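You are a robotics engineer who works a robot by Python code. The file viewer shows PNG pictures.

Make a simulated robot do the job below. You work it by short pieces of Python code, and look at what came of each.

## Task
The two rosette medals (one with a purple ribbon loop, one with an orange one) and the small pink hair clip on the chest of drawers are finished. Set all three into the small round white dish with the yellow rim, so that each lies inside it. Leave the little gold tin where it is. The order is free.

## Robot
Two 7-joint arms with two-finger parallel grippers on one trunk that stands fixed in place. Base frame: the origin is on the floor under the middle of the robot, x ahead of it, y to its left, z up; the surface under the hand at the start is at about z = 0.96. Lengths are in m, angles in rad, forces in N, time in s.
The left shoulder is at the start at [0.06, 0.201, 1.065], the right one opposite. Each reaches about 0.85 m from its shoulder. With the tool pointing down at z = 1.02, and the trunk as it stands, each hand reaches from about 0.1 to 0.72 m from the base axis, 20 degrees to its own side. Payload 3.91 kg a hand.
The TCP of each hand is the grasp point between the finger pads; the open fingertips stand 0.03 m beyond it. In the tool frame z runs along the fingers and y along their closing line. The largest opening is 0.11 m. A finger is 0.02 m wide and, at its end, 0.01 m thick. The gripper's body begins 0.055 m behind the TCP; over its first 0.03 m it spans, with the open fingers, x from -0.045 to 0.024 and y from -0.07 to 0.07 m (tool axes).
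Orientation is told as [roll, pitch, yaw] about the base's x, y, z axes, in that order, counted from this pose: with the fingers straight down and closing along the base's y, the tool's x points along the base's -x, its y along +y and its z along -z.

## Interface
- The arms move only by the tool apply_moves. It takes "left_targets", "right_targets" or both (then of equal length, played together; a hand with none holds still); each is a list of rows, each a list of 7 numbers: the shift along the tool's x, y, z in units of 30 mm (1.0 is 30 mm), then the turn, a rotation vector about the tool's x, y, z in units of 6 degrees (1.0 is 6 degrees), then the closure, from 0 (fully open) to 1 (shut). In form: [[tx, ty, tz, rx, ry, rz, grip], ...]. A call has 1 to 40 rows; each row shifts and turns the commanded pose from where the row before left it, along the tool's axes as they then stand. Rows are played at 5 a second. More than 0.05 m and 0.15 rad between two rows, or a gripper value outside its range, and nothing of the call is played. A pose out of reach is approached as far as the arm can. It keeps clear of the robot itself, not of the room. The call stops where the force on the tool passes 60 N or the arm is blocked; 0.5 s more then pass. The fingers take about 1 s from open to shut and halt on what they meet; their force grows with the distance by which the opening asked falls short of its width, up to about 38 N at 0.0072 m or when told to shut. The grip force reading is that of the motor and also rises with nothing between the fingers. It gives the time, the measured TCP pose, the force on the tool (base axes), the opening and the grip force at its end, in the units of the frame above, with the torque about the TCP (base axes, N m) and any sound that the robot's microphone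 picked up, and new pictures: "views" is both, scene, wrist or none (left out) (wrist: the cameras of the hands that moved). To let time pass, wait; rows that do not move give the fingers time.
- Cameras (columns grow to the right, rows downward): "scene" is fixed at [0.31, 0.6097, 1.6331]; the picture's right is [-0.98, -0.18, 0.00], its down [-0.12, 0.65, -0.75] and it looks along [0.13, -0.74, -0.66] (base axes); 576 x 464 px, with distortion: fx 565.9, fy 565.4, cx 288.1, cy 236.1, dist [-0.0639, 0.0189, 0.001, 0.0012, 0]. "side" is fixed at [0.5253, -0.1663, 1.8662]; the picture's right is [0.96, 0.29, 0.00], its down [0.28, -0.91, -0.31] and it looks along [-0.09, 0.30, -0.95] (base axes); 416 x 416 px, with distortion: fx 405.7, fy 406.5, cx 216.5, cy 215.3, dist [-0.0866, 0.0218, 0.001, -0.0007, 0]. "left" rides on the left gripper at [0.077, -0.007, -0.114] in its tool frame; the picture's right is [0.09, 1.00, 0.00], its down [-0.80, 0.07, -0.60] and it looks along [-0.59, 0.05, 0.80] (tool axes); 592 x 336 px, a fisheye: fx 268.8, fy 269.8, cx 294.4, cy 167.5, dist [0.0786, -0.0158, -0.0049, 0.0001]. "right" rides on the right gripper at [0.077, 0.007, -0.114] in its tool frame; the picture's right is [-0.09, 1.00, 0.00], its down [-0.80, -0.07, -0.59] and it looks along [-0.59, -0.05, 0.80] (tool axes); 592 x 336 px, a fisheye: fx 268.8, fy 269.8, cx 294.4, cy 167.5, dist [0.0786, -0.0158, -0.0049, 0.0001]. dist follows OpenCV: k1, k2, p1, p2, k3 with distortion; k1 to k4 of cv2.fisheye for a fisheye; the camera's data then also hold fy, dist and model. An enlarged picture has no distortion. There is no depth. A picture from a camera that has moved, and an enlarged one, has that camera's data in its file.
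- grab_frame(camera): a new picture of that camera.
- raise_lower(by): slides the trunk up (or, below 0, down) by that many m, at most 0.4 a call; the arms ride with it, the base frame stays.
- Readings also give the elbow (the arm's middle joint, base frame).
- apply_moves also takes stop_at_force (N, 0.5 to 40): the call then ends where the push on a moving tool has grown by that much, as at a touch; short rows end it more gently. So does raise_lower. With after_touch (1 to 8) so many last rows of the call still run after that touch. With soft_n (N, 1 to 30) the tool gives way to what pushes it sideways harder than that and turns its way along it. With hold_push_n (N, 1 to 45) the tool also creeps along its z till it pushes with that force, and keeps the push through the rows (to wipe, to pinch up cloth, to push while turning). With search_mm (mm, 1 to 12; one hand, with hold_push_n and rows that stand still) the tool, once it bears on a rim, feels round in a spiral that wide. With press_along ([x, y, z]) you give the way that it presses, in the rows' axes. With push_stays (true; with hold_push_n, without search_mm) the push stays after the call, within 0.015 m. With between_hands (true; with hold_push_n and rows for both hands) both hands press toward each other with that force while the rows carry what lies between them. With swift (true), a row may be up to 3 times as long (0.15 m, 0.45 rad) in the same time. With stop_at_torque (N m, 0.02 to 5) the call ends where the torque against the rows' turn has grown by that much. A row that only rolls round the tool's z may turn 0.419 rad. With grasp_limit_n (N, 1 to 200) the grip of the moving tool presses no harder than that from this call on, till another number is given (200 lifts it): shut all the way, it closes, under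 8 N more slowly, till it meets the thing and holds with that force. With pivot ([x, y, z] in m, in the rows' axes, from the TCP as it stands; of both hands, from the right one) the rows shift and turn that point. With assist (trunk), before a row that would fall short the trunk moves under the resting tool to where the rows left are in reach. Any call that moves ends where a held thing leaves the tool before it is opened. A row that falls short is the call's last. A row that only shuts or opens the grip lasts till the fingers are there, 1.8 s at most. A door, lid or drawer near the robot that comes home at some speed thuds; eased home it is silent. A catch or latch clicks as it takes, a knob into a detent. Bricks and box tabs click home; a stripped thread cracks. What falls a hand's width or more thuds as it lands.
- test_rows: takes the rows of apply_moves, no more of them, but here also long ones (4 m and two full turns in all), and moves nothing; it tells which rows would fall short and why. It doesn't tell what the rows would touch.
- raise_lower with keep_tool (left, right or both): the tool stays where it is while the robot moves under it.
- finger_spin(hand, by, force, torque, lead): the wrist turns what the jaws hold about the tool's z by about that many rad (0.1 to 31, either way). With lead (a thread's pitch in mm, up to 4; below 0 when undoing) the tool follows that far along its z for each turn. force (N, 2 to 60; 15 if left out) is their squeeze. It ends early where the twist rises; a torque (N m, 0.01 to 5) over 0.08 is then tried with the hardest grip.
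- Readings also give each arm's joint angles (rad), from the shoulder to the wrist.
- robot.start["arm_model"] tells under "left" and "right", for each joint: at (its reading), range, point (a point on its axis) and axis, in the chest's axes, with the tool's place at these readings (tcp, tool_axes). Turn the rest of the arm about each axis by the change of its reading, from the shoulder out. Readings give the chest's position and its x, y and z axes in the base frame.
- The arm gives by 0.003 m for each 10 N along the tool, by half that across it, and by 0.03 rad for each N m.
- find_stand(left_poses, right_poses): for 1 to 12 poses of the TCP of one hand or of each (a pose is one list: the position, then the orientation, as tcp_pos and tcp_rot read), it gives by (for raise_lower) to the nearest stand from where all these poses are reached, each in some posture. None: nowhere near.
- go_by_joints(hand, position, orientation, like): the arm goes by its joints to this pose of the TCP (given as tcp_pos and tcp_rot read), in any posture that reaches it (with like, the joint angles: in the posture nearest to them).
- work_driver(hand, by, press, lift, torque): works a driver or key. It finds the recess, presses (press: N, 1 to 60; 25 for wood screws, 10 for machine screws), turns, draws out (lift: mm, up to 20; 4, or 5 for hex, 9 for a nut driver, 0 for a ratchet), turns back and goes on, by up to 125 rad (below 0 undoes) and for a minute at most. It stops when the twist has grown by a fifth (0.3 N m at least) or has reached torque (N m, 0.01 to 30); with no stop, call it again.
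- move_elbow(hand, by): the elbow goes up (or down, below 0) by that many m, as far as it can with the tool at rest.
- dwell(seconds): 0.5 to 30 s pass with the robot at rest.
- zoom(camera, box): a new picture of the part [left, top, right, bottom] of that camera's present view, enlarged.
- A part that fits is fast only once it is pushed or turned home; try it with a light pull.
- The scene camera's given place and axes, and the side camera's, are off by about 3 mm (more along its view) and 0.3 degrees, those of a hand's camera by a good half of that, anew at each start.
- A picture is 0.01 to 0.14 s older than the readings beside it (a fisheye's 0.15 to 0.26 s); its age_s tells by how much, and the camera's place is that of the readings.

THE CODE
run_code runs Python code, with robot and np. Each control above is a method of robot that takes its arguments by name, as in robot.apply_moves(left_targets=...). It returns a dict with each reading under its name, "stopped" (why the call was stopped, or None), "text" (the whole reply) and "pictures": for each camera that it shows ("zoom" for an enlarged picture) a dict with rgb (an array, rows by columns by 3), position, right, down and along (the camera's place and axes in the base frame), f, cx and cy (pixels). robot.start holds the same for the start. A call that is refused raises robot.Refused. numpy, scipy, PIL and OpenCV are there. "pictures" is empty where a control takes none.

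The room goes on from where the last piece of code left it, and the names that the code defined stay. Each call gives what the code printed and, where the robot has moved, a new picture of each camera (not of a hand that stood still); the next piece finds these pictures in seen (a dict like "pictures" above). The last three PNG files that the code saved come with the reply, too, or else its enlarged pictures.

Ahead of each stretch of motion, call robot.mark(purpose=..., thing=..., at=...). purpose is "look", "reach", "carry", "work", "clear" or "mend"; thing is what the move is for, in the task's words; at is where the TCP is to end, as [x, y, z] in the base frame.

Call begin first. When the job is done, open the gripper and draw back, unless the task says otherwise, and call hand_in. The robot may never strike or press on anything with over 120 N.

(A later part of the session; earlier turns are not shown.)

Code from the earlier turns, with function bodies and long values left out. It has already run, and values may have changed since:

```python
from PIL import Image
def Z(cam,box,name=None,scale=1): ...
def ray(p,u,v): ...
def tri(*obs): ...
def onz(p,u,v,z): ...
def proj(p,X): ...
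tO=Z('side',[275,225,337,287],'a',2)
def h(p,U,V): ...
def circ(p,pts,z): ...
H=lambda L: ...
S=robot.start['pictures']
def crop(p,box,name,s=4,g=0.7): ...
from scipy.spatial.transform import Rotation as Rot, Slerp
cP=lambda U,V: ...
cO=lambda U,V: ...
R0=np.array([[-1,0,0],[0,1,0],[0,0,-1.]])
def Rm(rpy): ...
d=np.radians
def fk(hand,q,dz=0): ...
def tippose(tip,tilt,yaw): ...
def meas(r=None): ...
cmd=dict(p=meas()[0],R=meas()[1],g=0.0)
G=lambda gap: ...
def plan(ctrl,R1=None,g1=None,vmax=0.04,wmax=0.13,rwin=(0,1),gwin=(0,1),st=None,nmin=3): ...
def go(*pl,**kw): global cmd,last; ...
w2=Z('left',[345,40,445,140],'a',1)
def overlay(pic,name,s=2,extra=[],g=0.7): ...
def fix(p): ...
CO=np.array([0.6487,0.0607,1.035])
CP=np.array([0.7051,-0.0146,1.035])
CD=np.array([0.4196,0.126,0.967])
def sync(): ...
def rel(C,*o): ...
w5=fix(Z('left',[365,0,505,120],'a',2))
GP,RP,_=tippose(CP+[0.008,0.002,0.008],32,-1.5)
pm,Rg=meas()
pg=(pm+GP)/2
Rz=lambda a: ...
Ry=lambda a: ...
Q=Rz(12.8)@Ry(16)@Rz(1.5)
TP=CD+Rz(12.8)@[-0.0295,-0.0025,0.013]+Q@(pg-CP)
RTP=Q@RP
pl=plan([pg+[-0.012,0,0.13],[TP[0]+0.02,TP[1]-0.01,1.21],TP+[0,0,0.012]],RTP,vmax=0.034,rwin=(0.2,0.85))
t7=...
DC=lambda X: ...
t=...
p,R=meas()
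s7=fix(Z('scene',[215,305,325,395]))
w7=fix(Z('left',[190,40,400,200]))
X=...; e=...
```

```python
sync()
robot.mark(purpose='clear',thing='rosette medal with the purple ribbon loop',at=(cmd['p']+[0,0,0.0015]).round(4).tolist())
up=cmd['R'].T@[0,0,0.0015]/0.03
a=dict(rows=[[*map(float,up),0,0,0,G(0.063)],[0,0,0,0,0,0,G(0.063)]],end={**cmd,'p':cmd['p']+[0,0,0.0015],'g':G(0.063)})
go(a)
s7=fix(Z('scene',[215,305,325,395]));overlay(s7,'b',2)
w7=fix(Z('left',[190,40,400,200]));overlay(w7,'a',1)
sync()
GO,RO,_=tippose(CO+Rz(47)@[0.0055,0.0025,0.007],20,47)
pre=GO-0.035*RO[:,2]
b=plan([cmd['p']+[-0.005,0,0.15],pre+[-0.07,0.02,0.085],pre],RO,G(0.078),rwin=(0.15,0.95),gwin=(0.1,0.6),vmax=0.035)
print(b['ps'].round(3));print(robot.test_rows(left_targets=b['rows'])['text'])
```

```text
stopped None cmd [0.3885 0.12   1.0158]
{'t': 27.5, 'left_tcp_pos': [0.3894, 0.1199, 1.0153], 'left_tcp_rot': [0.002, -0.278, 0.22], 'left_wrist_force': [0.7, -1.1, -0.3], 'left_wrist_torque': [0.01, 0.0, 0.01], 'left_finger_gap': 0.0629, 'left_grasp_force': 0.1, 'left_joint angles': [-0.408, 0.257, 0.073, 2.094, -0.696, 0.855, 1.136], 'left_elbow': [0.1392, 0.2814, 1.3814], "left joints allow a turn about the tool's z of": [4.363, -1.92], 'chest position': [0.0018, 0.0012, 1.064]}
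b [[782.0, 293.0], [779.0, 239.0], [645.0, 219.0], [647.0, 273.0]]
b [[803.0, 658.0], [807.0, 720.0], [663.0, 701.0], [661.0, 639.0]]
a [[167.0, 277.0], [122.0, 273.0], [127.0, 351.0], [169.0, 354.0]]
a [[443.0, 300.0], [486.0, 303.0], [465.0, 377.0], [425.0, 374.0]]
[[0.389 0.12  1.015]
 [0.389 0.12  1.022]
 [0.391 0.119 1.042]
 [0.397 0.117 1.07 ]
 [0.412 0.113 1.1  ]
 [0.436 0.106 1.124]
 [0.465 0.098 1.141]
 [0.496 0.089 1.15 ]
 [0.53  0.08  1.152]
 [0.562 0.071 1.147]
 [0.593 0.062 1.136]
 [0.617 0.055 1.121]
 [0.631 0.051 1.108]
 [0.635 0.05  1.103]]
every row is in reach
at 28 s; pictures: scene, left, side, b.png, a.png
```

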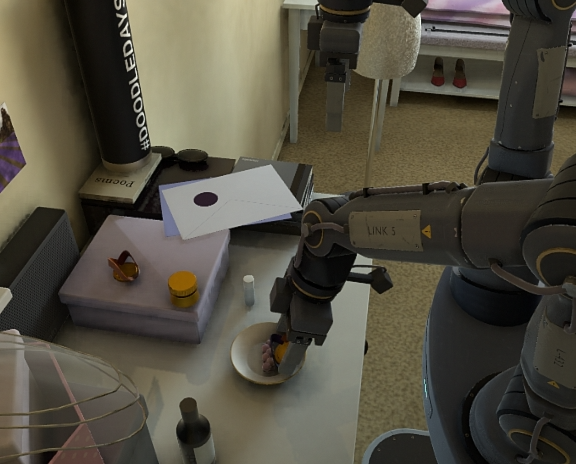

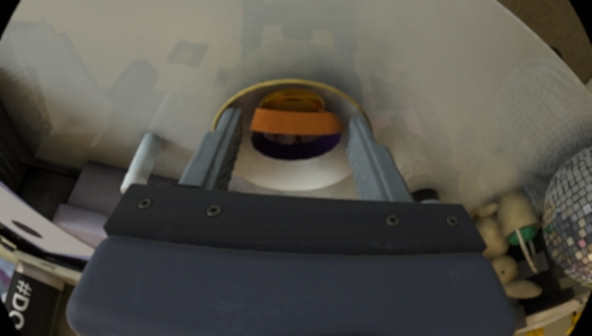

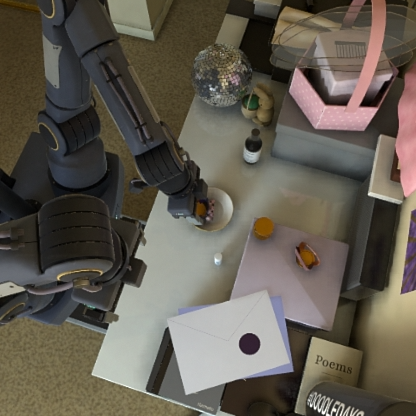

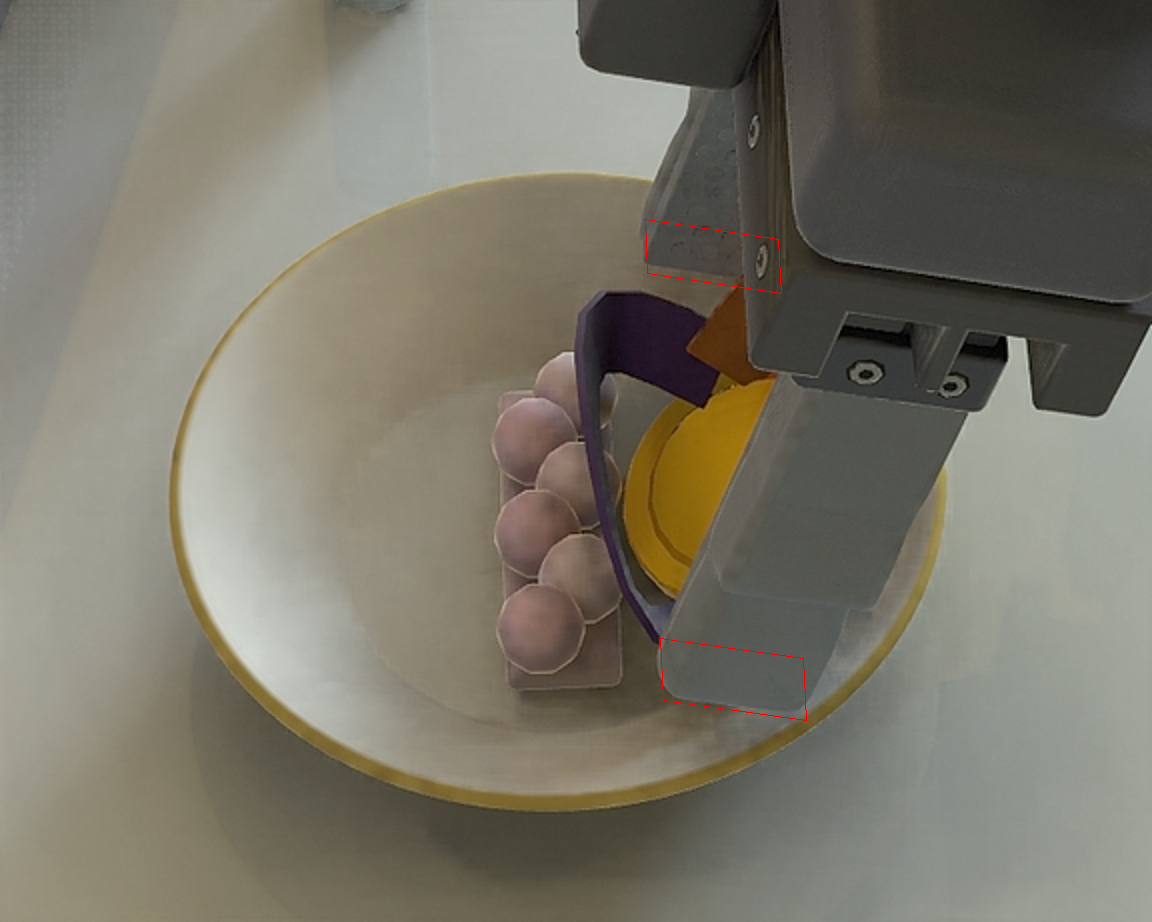

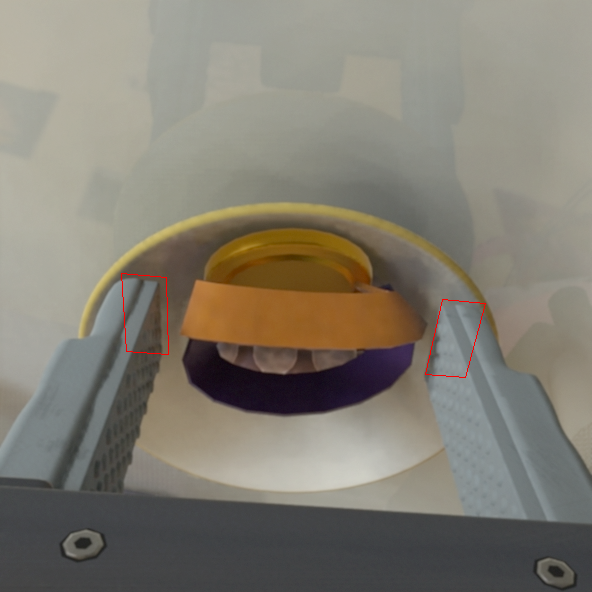

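```python
robot.mark(purpose='reach',thing='rosette medal with the orange ribbon loop',at=GO.round(4).tolist())
go(b)
w8=fix(Z('left',[190,40,400,200]));overlay(w8,'a',2,[CO+[0,0,0.006]])
s8=fix(Z('scene',[215,305,325,395],'b',2))
t8=fix(Z('side',[175,175,245,245],'c',2))
```

```text
stopped None cmd [0.6355 0.0502 1.1031]
{'t': 30.6, 'left_tcp_pos': [0.6354, 0.0504, 1.1049], 'left_tcp_rot': [0.001, -0.347, 0.82], 'left_wrist_force': [-1.4, -0.1, 1.1], 'left_wrist_torque': [-0.01, 0.02, -0.04], 'left_finger_gap': 0.0792, 'left_grasp_force': 0.2, 'left_joint angles': [-0.483, 0.984, -0.024, 0.703, -0.627, 1.52, 1.3], 'left_elbow': [0.3101, 0.1423, 1.2864], "left joints allow a turn about the tool's z of": [4.363, -1.745], 'chest position': [0.0015, -0.0001, 1.065]}
a [[275.0, 562.0], [185.0, 555.0], [200.0, 709.0], [283.0, 716.0]]
a [[965.0, 619.0], [1050.0, 626.0], [1004.0, 771.0], [925.0, 765.0]]
at 31 s; pictures: scene, left, side, a.png, b.png, c.png
```

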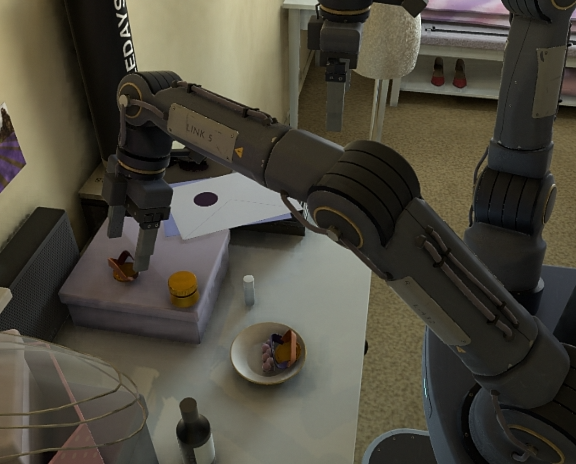

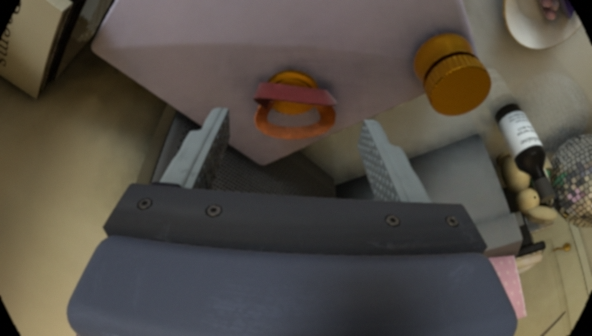

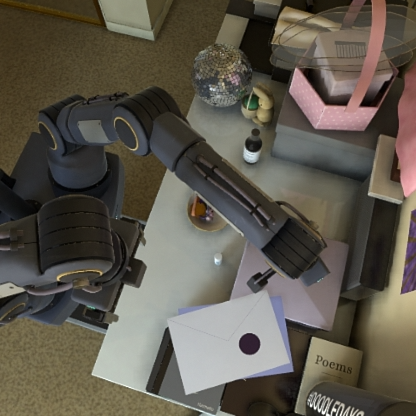

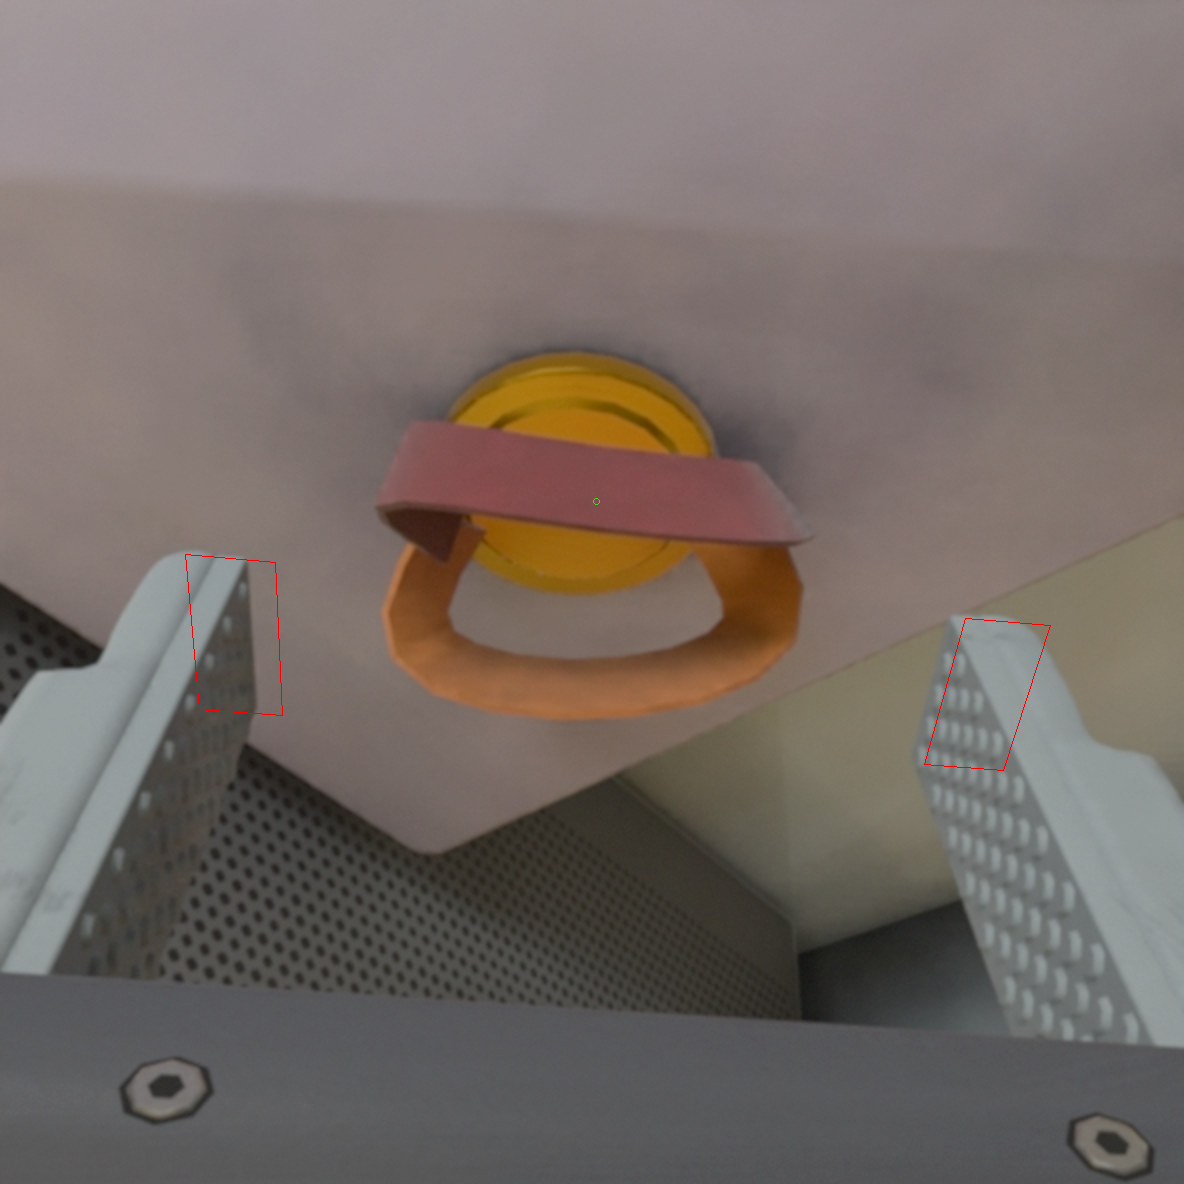

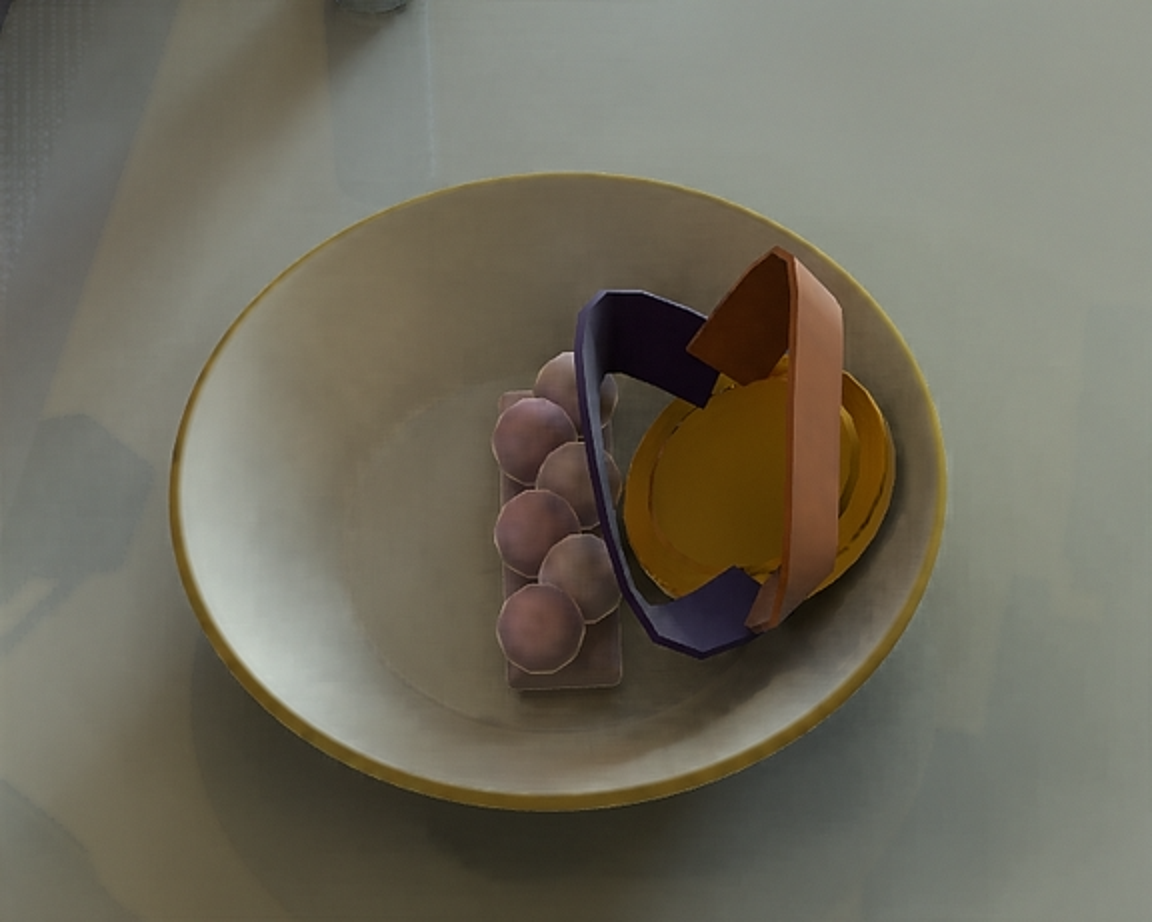

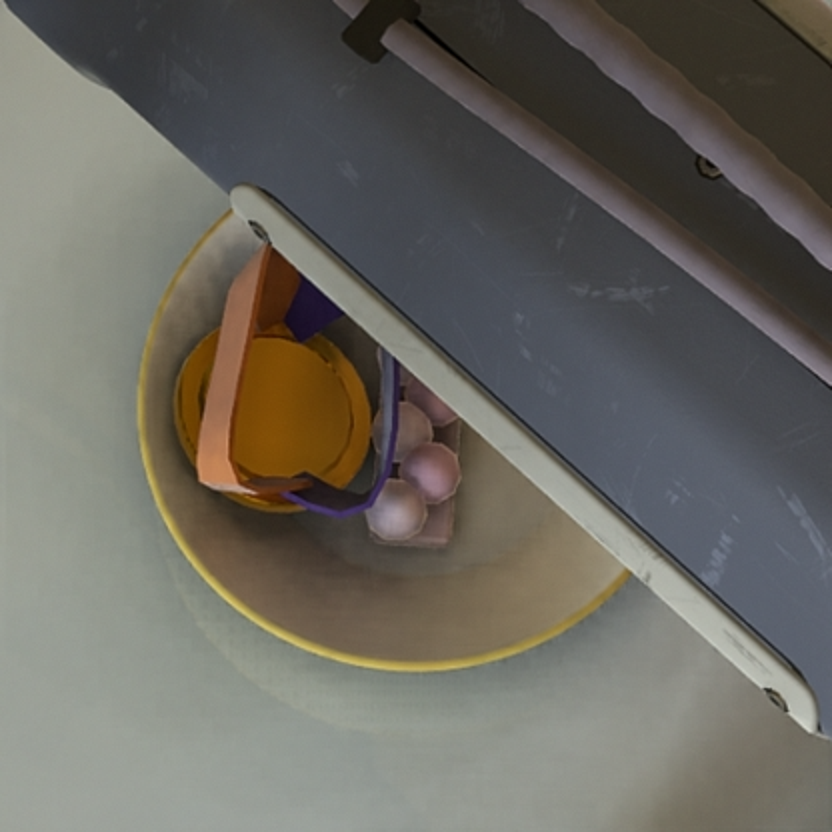

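```python
cmd['p']=(cmd['p']+meas()[0])/2
a=plan([GO],RO,vmax=0.011)
b=dict(rows=[[0,0,0,0,0,0,1.0]],end={**a['end'],'g':1.0})
go(a,b,grasp_limit_n=12)
w9=fix(Z('left',[190,40,400,200]));overlay(w9,'a',2)
s9=fix(Z('scene',[85,235,165,300]));overlay(s9,'b',1)
```

```text
stopped None cmd [0.6436 0.0589 1.0702]
{'t': 34.4, 'left_tcp_pos': [0.6451, 0.0576, 1.0707], 'left_tcp_rot': [0.005, -0.347, 0.817], 'left_wrist_force': [0.1, -0.1, 1.1], 'left_wrist_torque': [0.01, 0.02, -0.02], 'left_finger_gap': 0.0568, 'left_grasp_force': 10.6, 'left_joint angles': [-0.452, 1.004, -0.033, 0.763, -0.627, 1.436, 1.314], 'left_elbow': [0.3153, 0.1452, 1.2786], "left joints allow a turn about the tool's z of": [4.363, -1.745], 'chest position': [0.0016, 0.0, 1.065]}
a [[364.0, 561.0], [274.0, 553.0], [282.0, 709.0], [365.0, 715.0]]
a [[864.0, 601.0], [950.0, 608.0], [910.0, 756.0], [830.0, 750.0]]
b [[264.0, 179.0], [244.0, 154.0], [156.0, 167.0], [175.0, 193.0]]
b [[378.0, 329.0], [399.0, 357.0], [308.0, 373.0], [287.0, 345.0]]
at 34 s; pictures: scene, left, side, a.png, b.png
```

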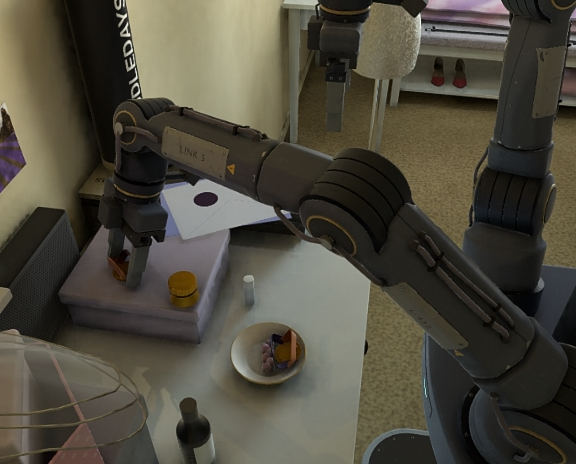

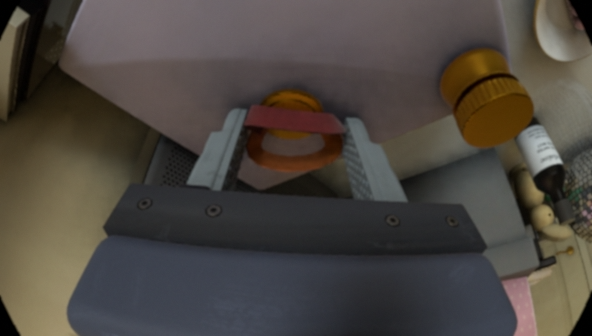

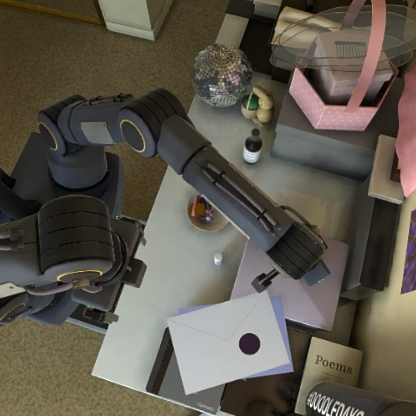

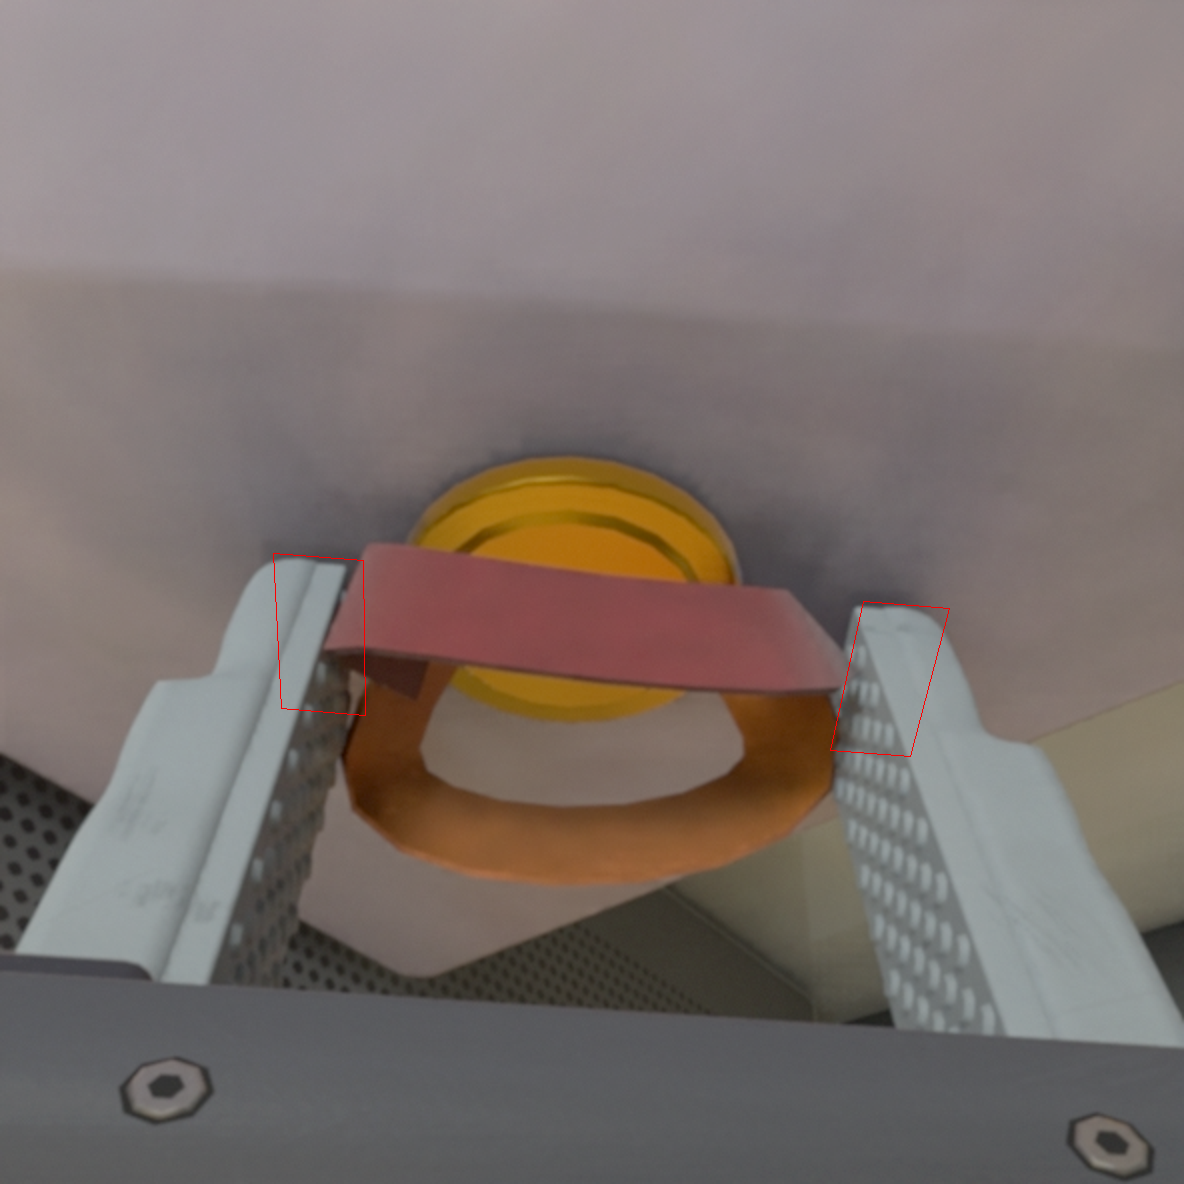

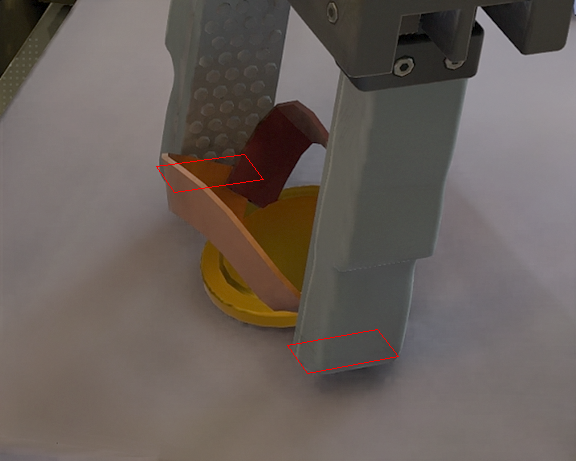

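```python
pm,Rg=meas();pg=(2*pm+GO)/3
cmd['p']=pg;cmd['R']=Rg
CO2=CO+Rz(47)@[0,-0.0015,0]
Q=Rz(12.8)@Ry(-15)@Rz(-47)
TO=CD+Rz(12.8)@[0.0305,-0.003,0.011]+Q@(pg-CO2);RTO=Q@RO
print(TO,Rot.from_matrix(RTO@R0.T).as_euler('xyz'))
pl=plan([pg+[-0.025,-0.005,0.13],[TO[0]-0.005,TO[1]-0.005,1.23],TO+[0,0,0.015]],RTO,vmax=0.034,rwin=(0.08,0.8))
print(pl['ps'].round(3));t=robot.test_rows(left_targets=pl['rows'])['text'];print(t)
loc=RO.T@(CO2-pg);M=np.array([p+R@loc for p,R in zip(pl['ps'],pl['Rs'])])
near=np.linalg.norm(M[:,:2]-[0.546,0.094],axis=1)<0.06;clear=M[near,2].min()-1.071;print('over tin',clear)
if 'every row' in t and clear>0.025:
    robot.mark(purpose='carry',thing='rosette medal with the orange ribbon loop',at=TO.round(4).tolist())
    go(pl)
    w7=fix(Z('left',[190,40,400,200]));overlay(w7,'a',1)
    s7=fix(Z('scene',[215,305,325,395]));overlay(s7,'b',2)
    t7=fix(Z('side',[175,175,245,245]));overlay(t7,'c',2)
```

```text
[0.43598564 0.12939367 1.01109405] [-5.55111512e-17 -6.10865238e-01  2.23402144e-01]
[[0.645 0.058 1.071]
 [0.643 0.058 1.077]
 [0.638 0.058 1.094]
 [0.626 0.06  1.118]
 [0.605 0.065 1.143]
 [0.579 0.073 1.162]
 [0.548 0.083 1.172]
 [0.516 0.095 1.172]
 [0.487 0.106 1.16 ]
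 [0.463 0.115 1.138]
 [0.448 0.122 1.109]
 [0.439 0.126 1.077]
 [0.436 0.128 1.05 ]
 [0.436 0.129 1.032]
 [0.436 0.129 1.026]]
every row is in reach
over tin 0.05524059597355113
stopped None cmd [0.436  0.1294 1.0261]
{'t': 37.5, 'left_tcp_pos': [0.4352, 0.1308, 1.0247], 'left_tcp_rot': [-0.001, -0.616, 0.23], 'left_wrist_force': [-0.1, 0.3, -0.8], 'left_wrist_torque': [-0.02, 0.04, 0.02], 'left_finger_gap': 0.0568, 'left_grasp_force': 10.8, 'left_joint angles': [-0.525, 0.272, -0.049, 2.171, -1.215, 0.703, 1.576], 'left_elbow': [0.1378, 0.2678, 1.3845], "left joints allow a turn about the tool's z of": [4.538, -1.396], 'chest position': [0.0001, -0.0008, 1.0643]}
a [[174.0, 279.0], [129.0, 275.0], [134.0, 353.0], [175.0, 356.0]]
a [[423.0, 300.0], [466.0, 304.0], [447.0, 377.0], [407.0, 374.0]]
b [[375.0, 279.0], [375.0, 224.0], [256.0, 176.0], [255.0, 231.0]]
b [[376.0, 611.0], [376.0, 673.0], [247.0, 626.0], [249.0, 564.0]]
c [[539.0, 525.0], [536.0, 575.0], [623.0, 562.0], [626.0, 511.0]]
c [[557.0, 246.0], [560.0, 199.0], [646.0, 181.0], [643.0, 230.0]]
at 38 s; pictures: scene, left, side, a.png, b.png, c.png
```

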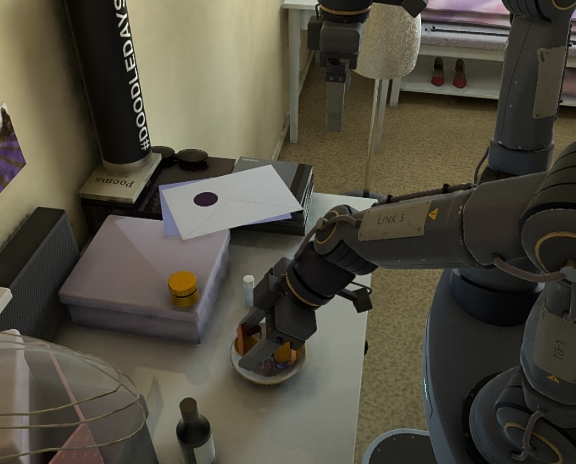

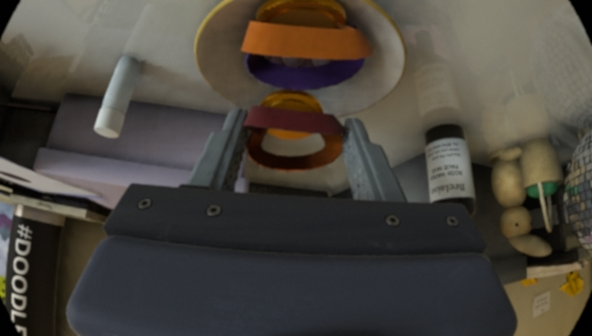

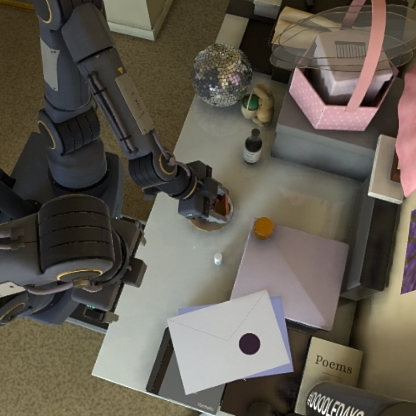

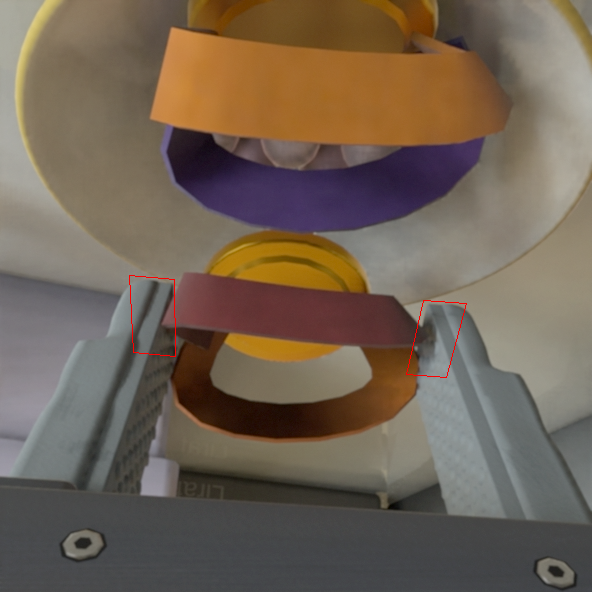

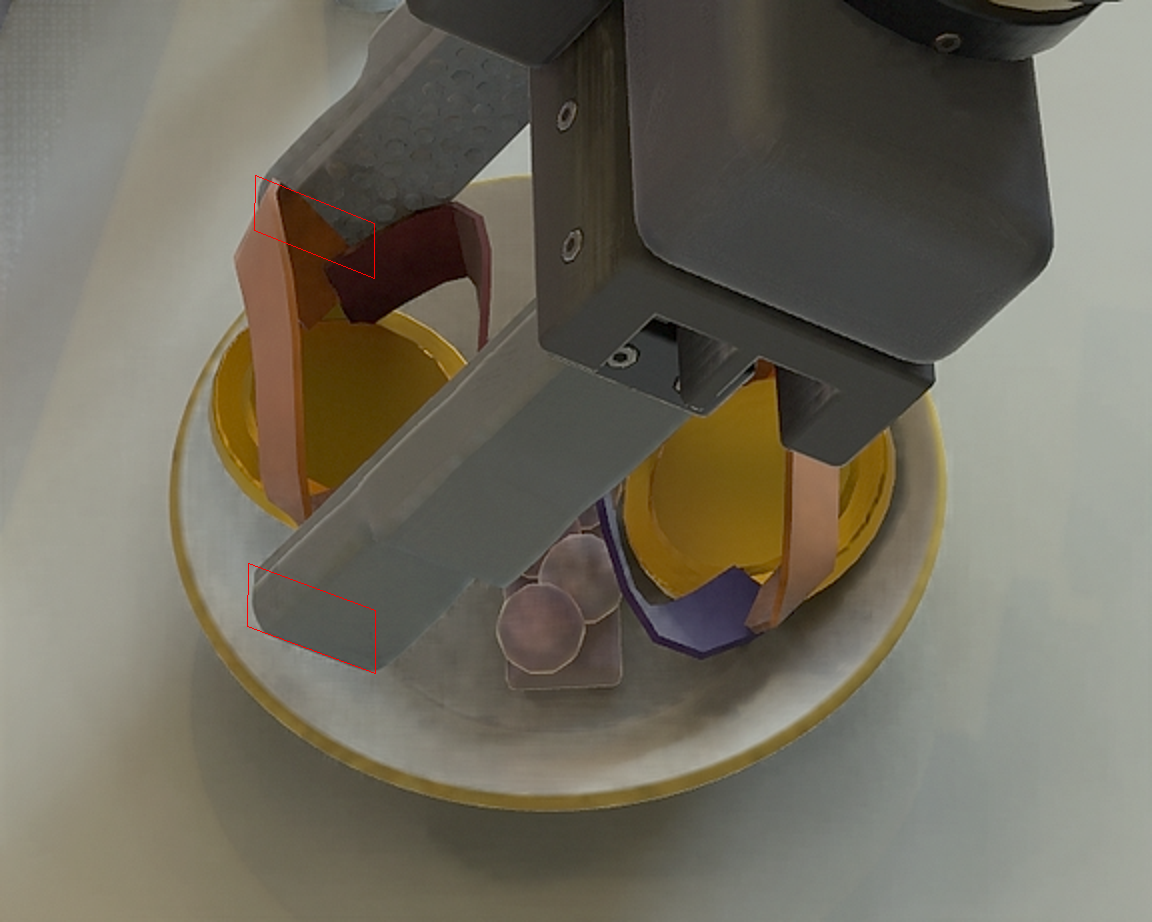

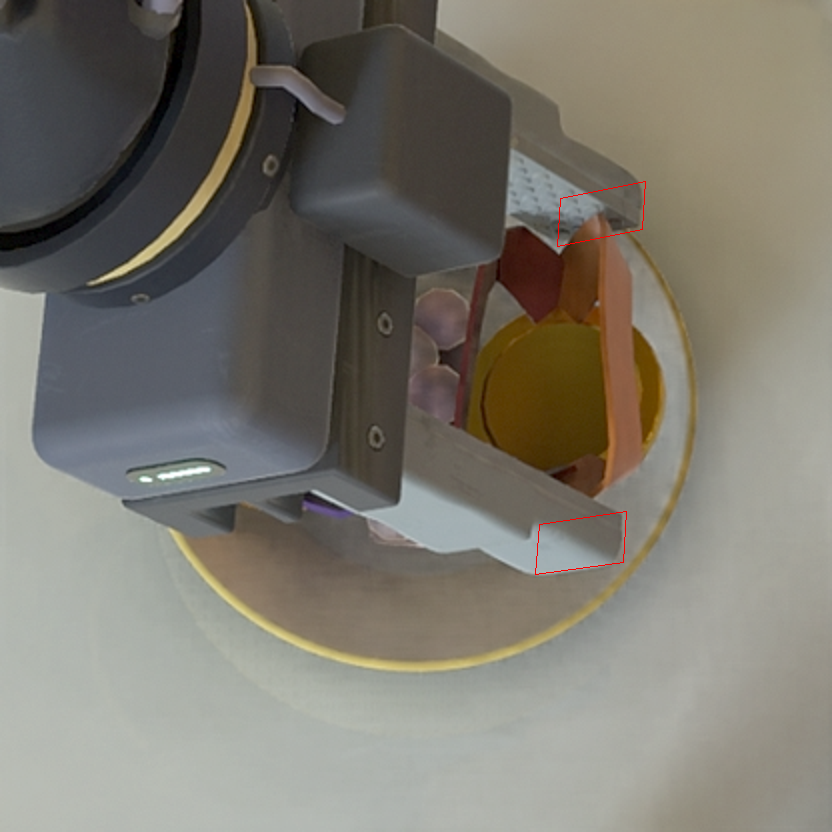

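```python
X,e=tri(h(s7,213,400),h(t7,663,388));print('outer disc edge',DC(X),e)
print('inner edge',DC(onz(*h(t7,466,410),X[2]-0.0103)))
p,R=meas();print([DC(p+R@[x,y,0.03]) for x in(-.01,.01) for y in (-.0385,.0385)])
print('body low edge',DC(p+R@[0.024,0,-0.055]),'camera',p+R@[0.077,0,-0.114])
```

```text
outer disc edge [47.3 -0.7 35.1] [0.0, 0.0]
inner edge [ 9.9 -4.2 24.8]
[array([ 42. , -37.1,  39. ]), array([41.5, 39.9, 39. ]), array([ 25.7, -37.2,  27.5]), array([25.2, 39.8, 27.4])]
body low edge [-35.1   0.9  88.7] camera [0.30985008 0.10156723 1.07325763]
at 38 s; pictures: none, as the robot has not moved
```

```python
sync()
go(plan([cmd['p']+Rz(12.8)@[0.0013,-0.0012,-0.004],cmd['p']+Rz(12.8)@[0.0013,-0.0012,-0.014]],vmax=0.004),stop_at_force=2.5)
s7=fix(Z('scene',[215,305,325,395]));overlay(s7,'b',1)
t7=fix(Z('side',[175,175,245,245]));overlay(t7,'c',2)
```

```text
stopped stopped in row 5 (left hand): the force on the tool changed by as much as was asked; the commanded pose now lies on the row's line, as far along as the tool got cmd [0.4369 0.1286 1.0118]
{'t': 39.3, 'left_tcp_pos': [0.4369, 0.1286, 1.0118], 'left_tcp_rot': [-0.003, -0.616, 0.23], 'left_wrist_force': [0.1, 0.5, 0.5], 'left_wrist_torque': [0.01, 0.02, -0.02], 'left_finger_gap': 0.0568, 'left_grasp_force': 10.7, 'left_joint angles': [-0.527, 0.307, -0.061, 2.182, -1.265, 0.679, 1.635], 'left_elbow': [0.1501, 0.2653, 1.3871], "left joints allow a turn about the tool's z of": [4.712, -1.396], 'chest position': [-0.0001, -0.0007, 1.0643]}
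b [[185.0, 161.0], [185.0, 134.0], [126.0, 110.0], [126.0, 138.0]]
b [[185.0, 326.0], [185.0, 357.0], [122.0, 334.0], [123.0, 303.0]]
c [[543.0, 558.0], [540.0, 608.0], [627.0, 596.0], [630.0, 545.0]]
c [[562.0, 283.0], [565.0, 235.0], [649.0, 219.0], [646.0, 267.0]]
at 39 s; pictures: scene, left, side, b.png, c.png
```

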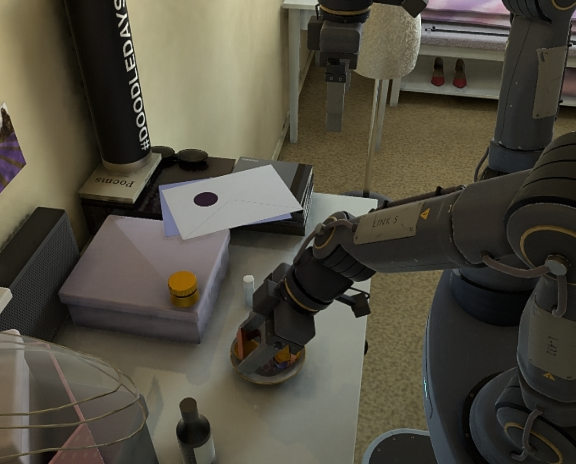

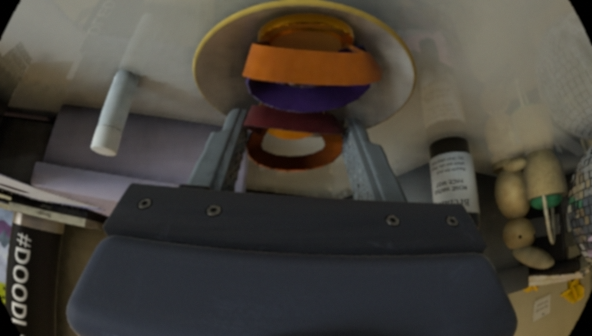

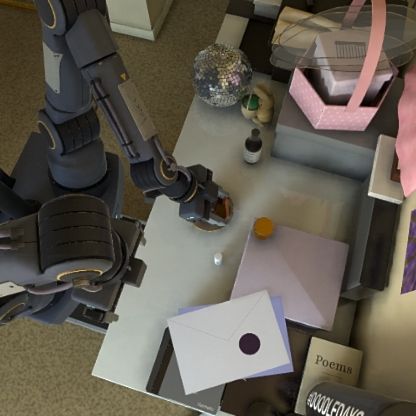

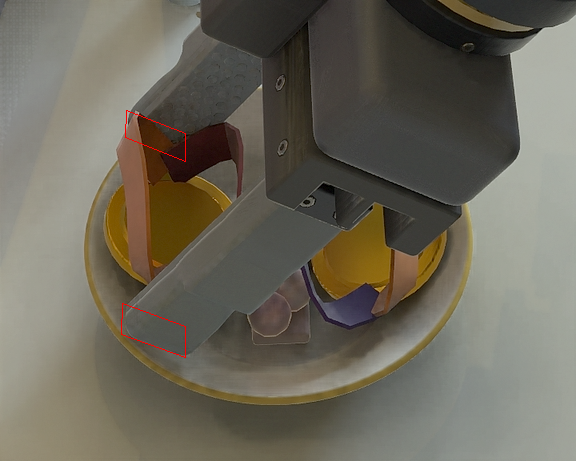

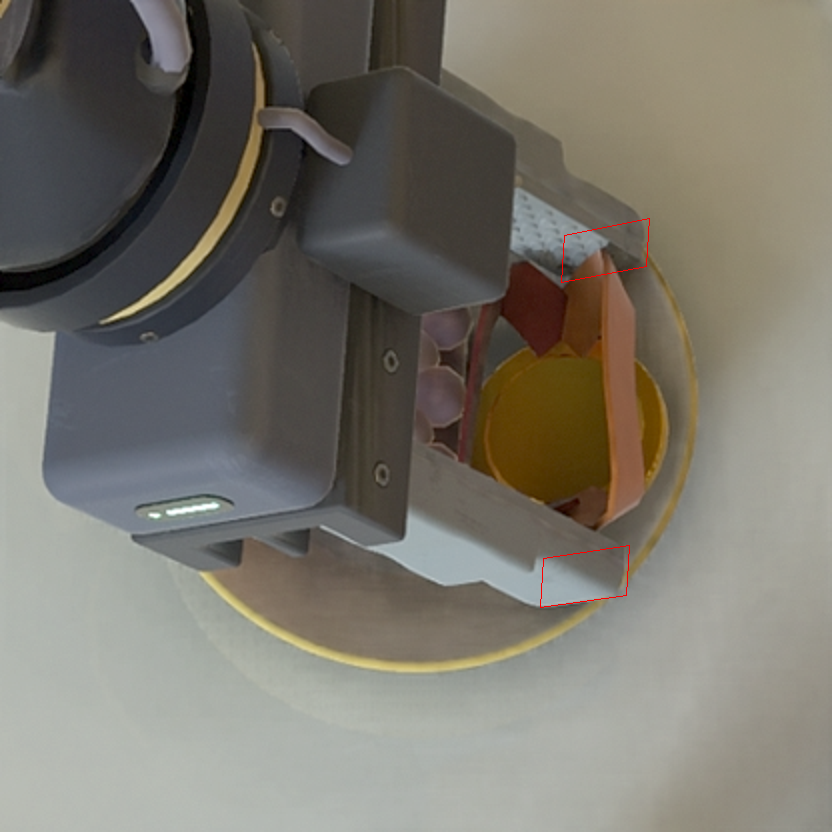

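```python
sync()
END=np.array([0.37,0.17,1.19])
robot.mark(purpose='clear',thing='rosette medal with the orange ribbon loop',at=END.tolist())
up=cmd['R'].T@[0,0,0.0015]/0.03
a=dict(rows=[[*map(float,up),0,0,0,G(0.063)],[0,0,0,0,0,0,G(0.063)]],end={**cmd,'p':cmd['p']+[0,0,0.0015],'g':G(0.063)})
go(a)
s7=fix(Z('scene',[215,305,325,395],'b',1));t7=fix(Z('side',[175,175,245,245],'c',2))
sync()
b=plan([cmd['p']+[-0.005,0,0.10],END],Rm([0,d(-15),d(13)]),0.0,rwin=(0.2,1),gwin=(0.15,0.8),vmax=0.032)
print(b['ps'].round(3));print(robot.test_rows(left_targets=b['rows'])['text'])
```

```text
stopped None cmd [0.4369 0.1286 1.0133]
{'t': 40.1, 'left_tcp_pos': [0.4371, 0.1271, 1.0137], 'left_tcp_rot': [-0.003, -0.614, 0.229], 'left_wrist_force': [-0.1, -0.8, -0.4], 'left_wrist_torque': [-0.01, -0.02, 0.0], 'left_finger_gap': 0.0626, 'left_grasp_force': 0.1, 'left_joint angles': [-0.525, 0.305, -0.059, 2.178, -1.257, 0.681, 1.627], 'left_elbow': [0.1471, 0.263, 1.3844], "left joints allow a turn about the tool's z of": [4.538, -1.396], 'chest position': [0.0001, -0.0009, 1.0643]}
[[0.437 0.127 1.014]
 [0.436 0.127 1.024]
 [0.433 0.129 1.05 ]
 [0.427 0.132 1.08 ]
 [0.417 0.138 1.109]
 [0.405 0.146 1.137]
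 [0.39  0.156 1.163]
 [0.376 0.166 1.183]
 [0.37  0.17  1.19 ]]
every row is in reach
at 40 s; pictures: scene, left, side, b.png, c.png
```

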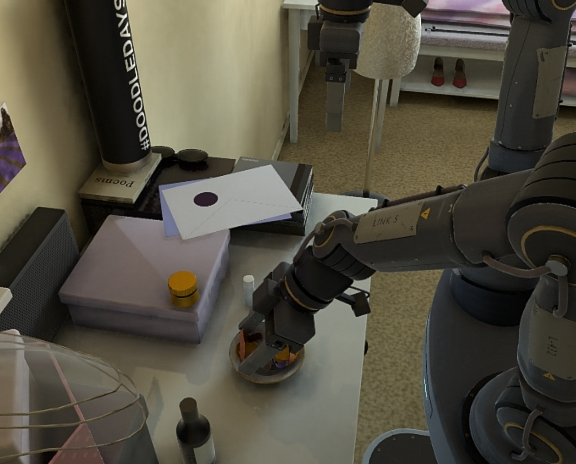

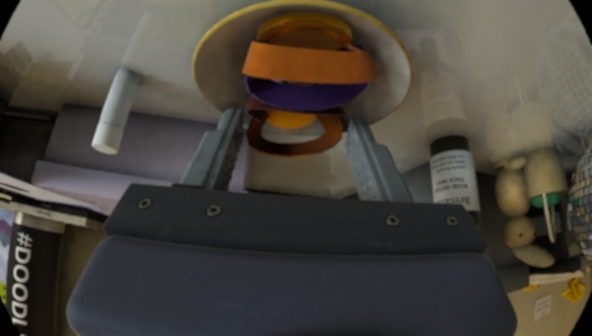

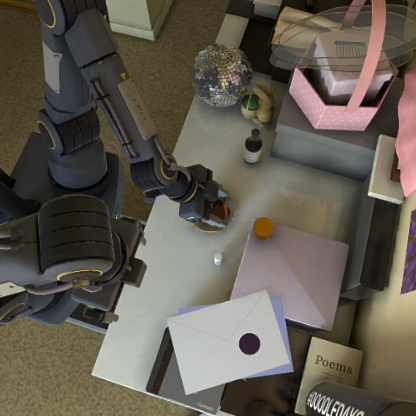

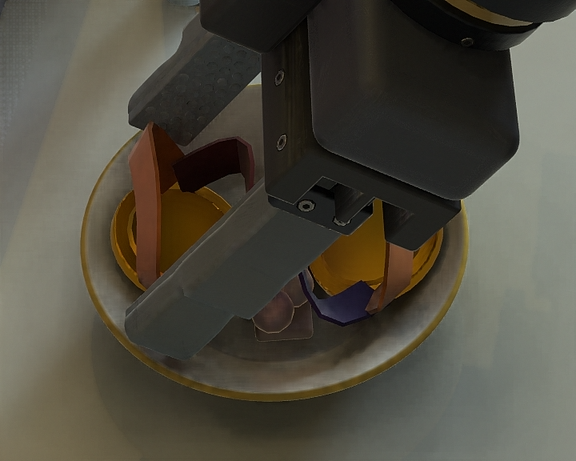

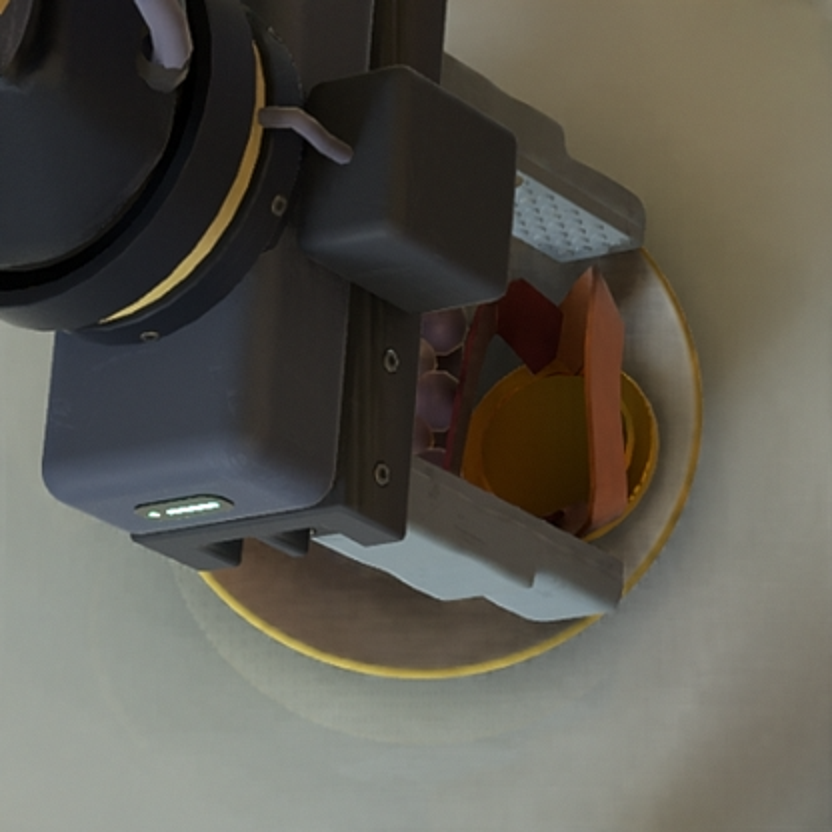

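```python
go(b)
sF=fix(Z('scene',[215,305,325,395],'a',2));tF=fix(Z('side',[175,175,245,245],'b',2))
n=robot.grab_frame(camera='side')['pictures']['side']['rgb']
Image.fromarray(np.hstack([S['side']['rgb'],n])).resize((1664,832),Image.BICUBIC).save('c.png')
```

```text
stopped None cmd [0.37 0.17 1.19]
{'t': 42.1, 'left_tcp_pos': [0.3705, 0.1718, 1.189], 'left_tcp_rot': [-0.005, -0.265, 0.228], 'left_wrist_force': [-0.7, 0.2, -0.2], 'left_wrist_torque': [-0.01, 0.03, -0.02], 'left_finger_gap': 0.1096, 'left_grasp_force': 0.0, 'left_joint angles': [-0.485, -0.033, 0.042, 1.759, -0.485, 1.403, 0.789], 'left_elbow': [0.0522, 0.3244, 1.3794], "left joints allow a turn about the tool's z of": [3.665, -2.094], 'chest position': [-0.0002, -0.0006, 1.0643]}
at 42 s; pictures: scene, left, side, a.png, b.png, c.png
```

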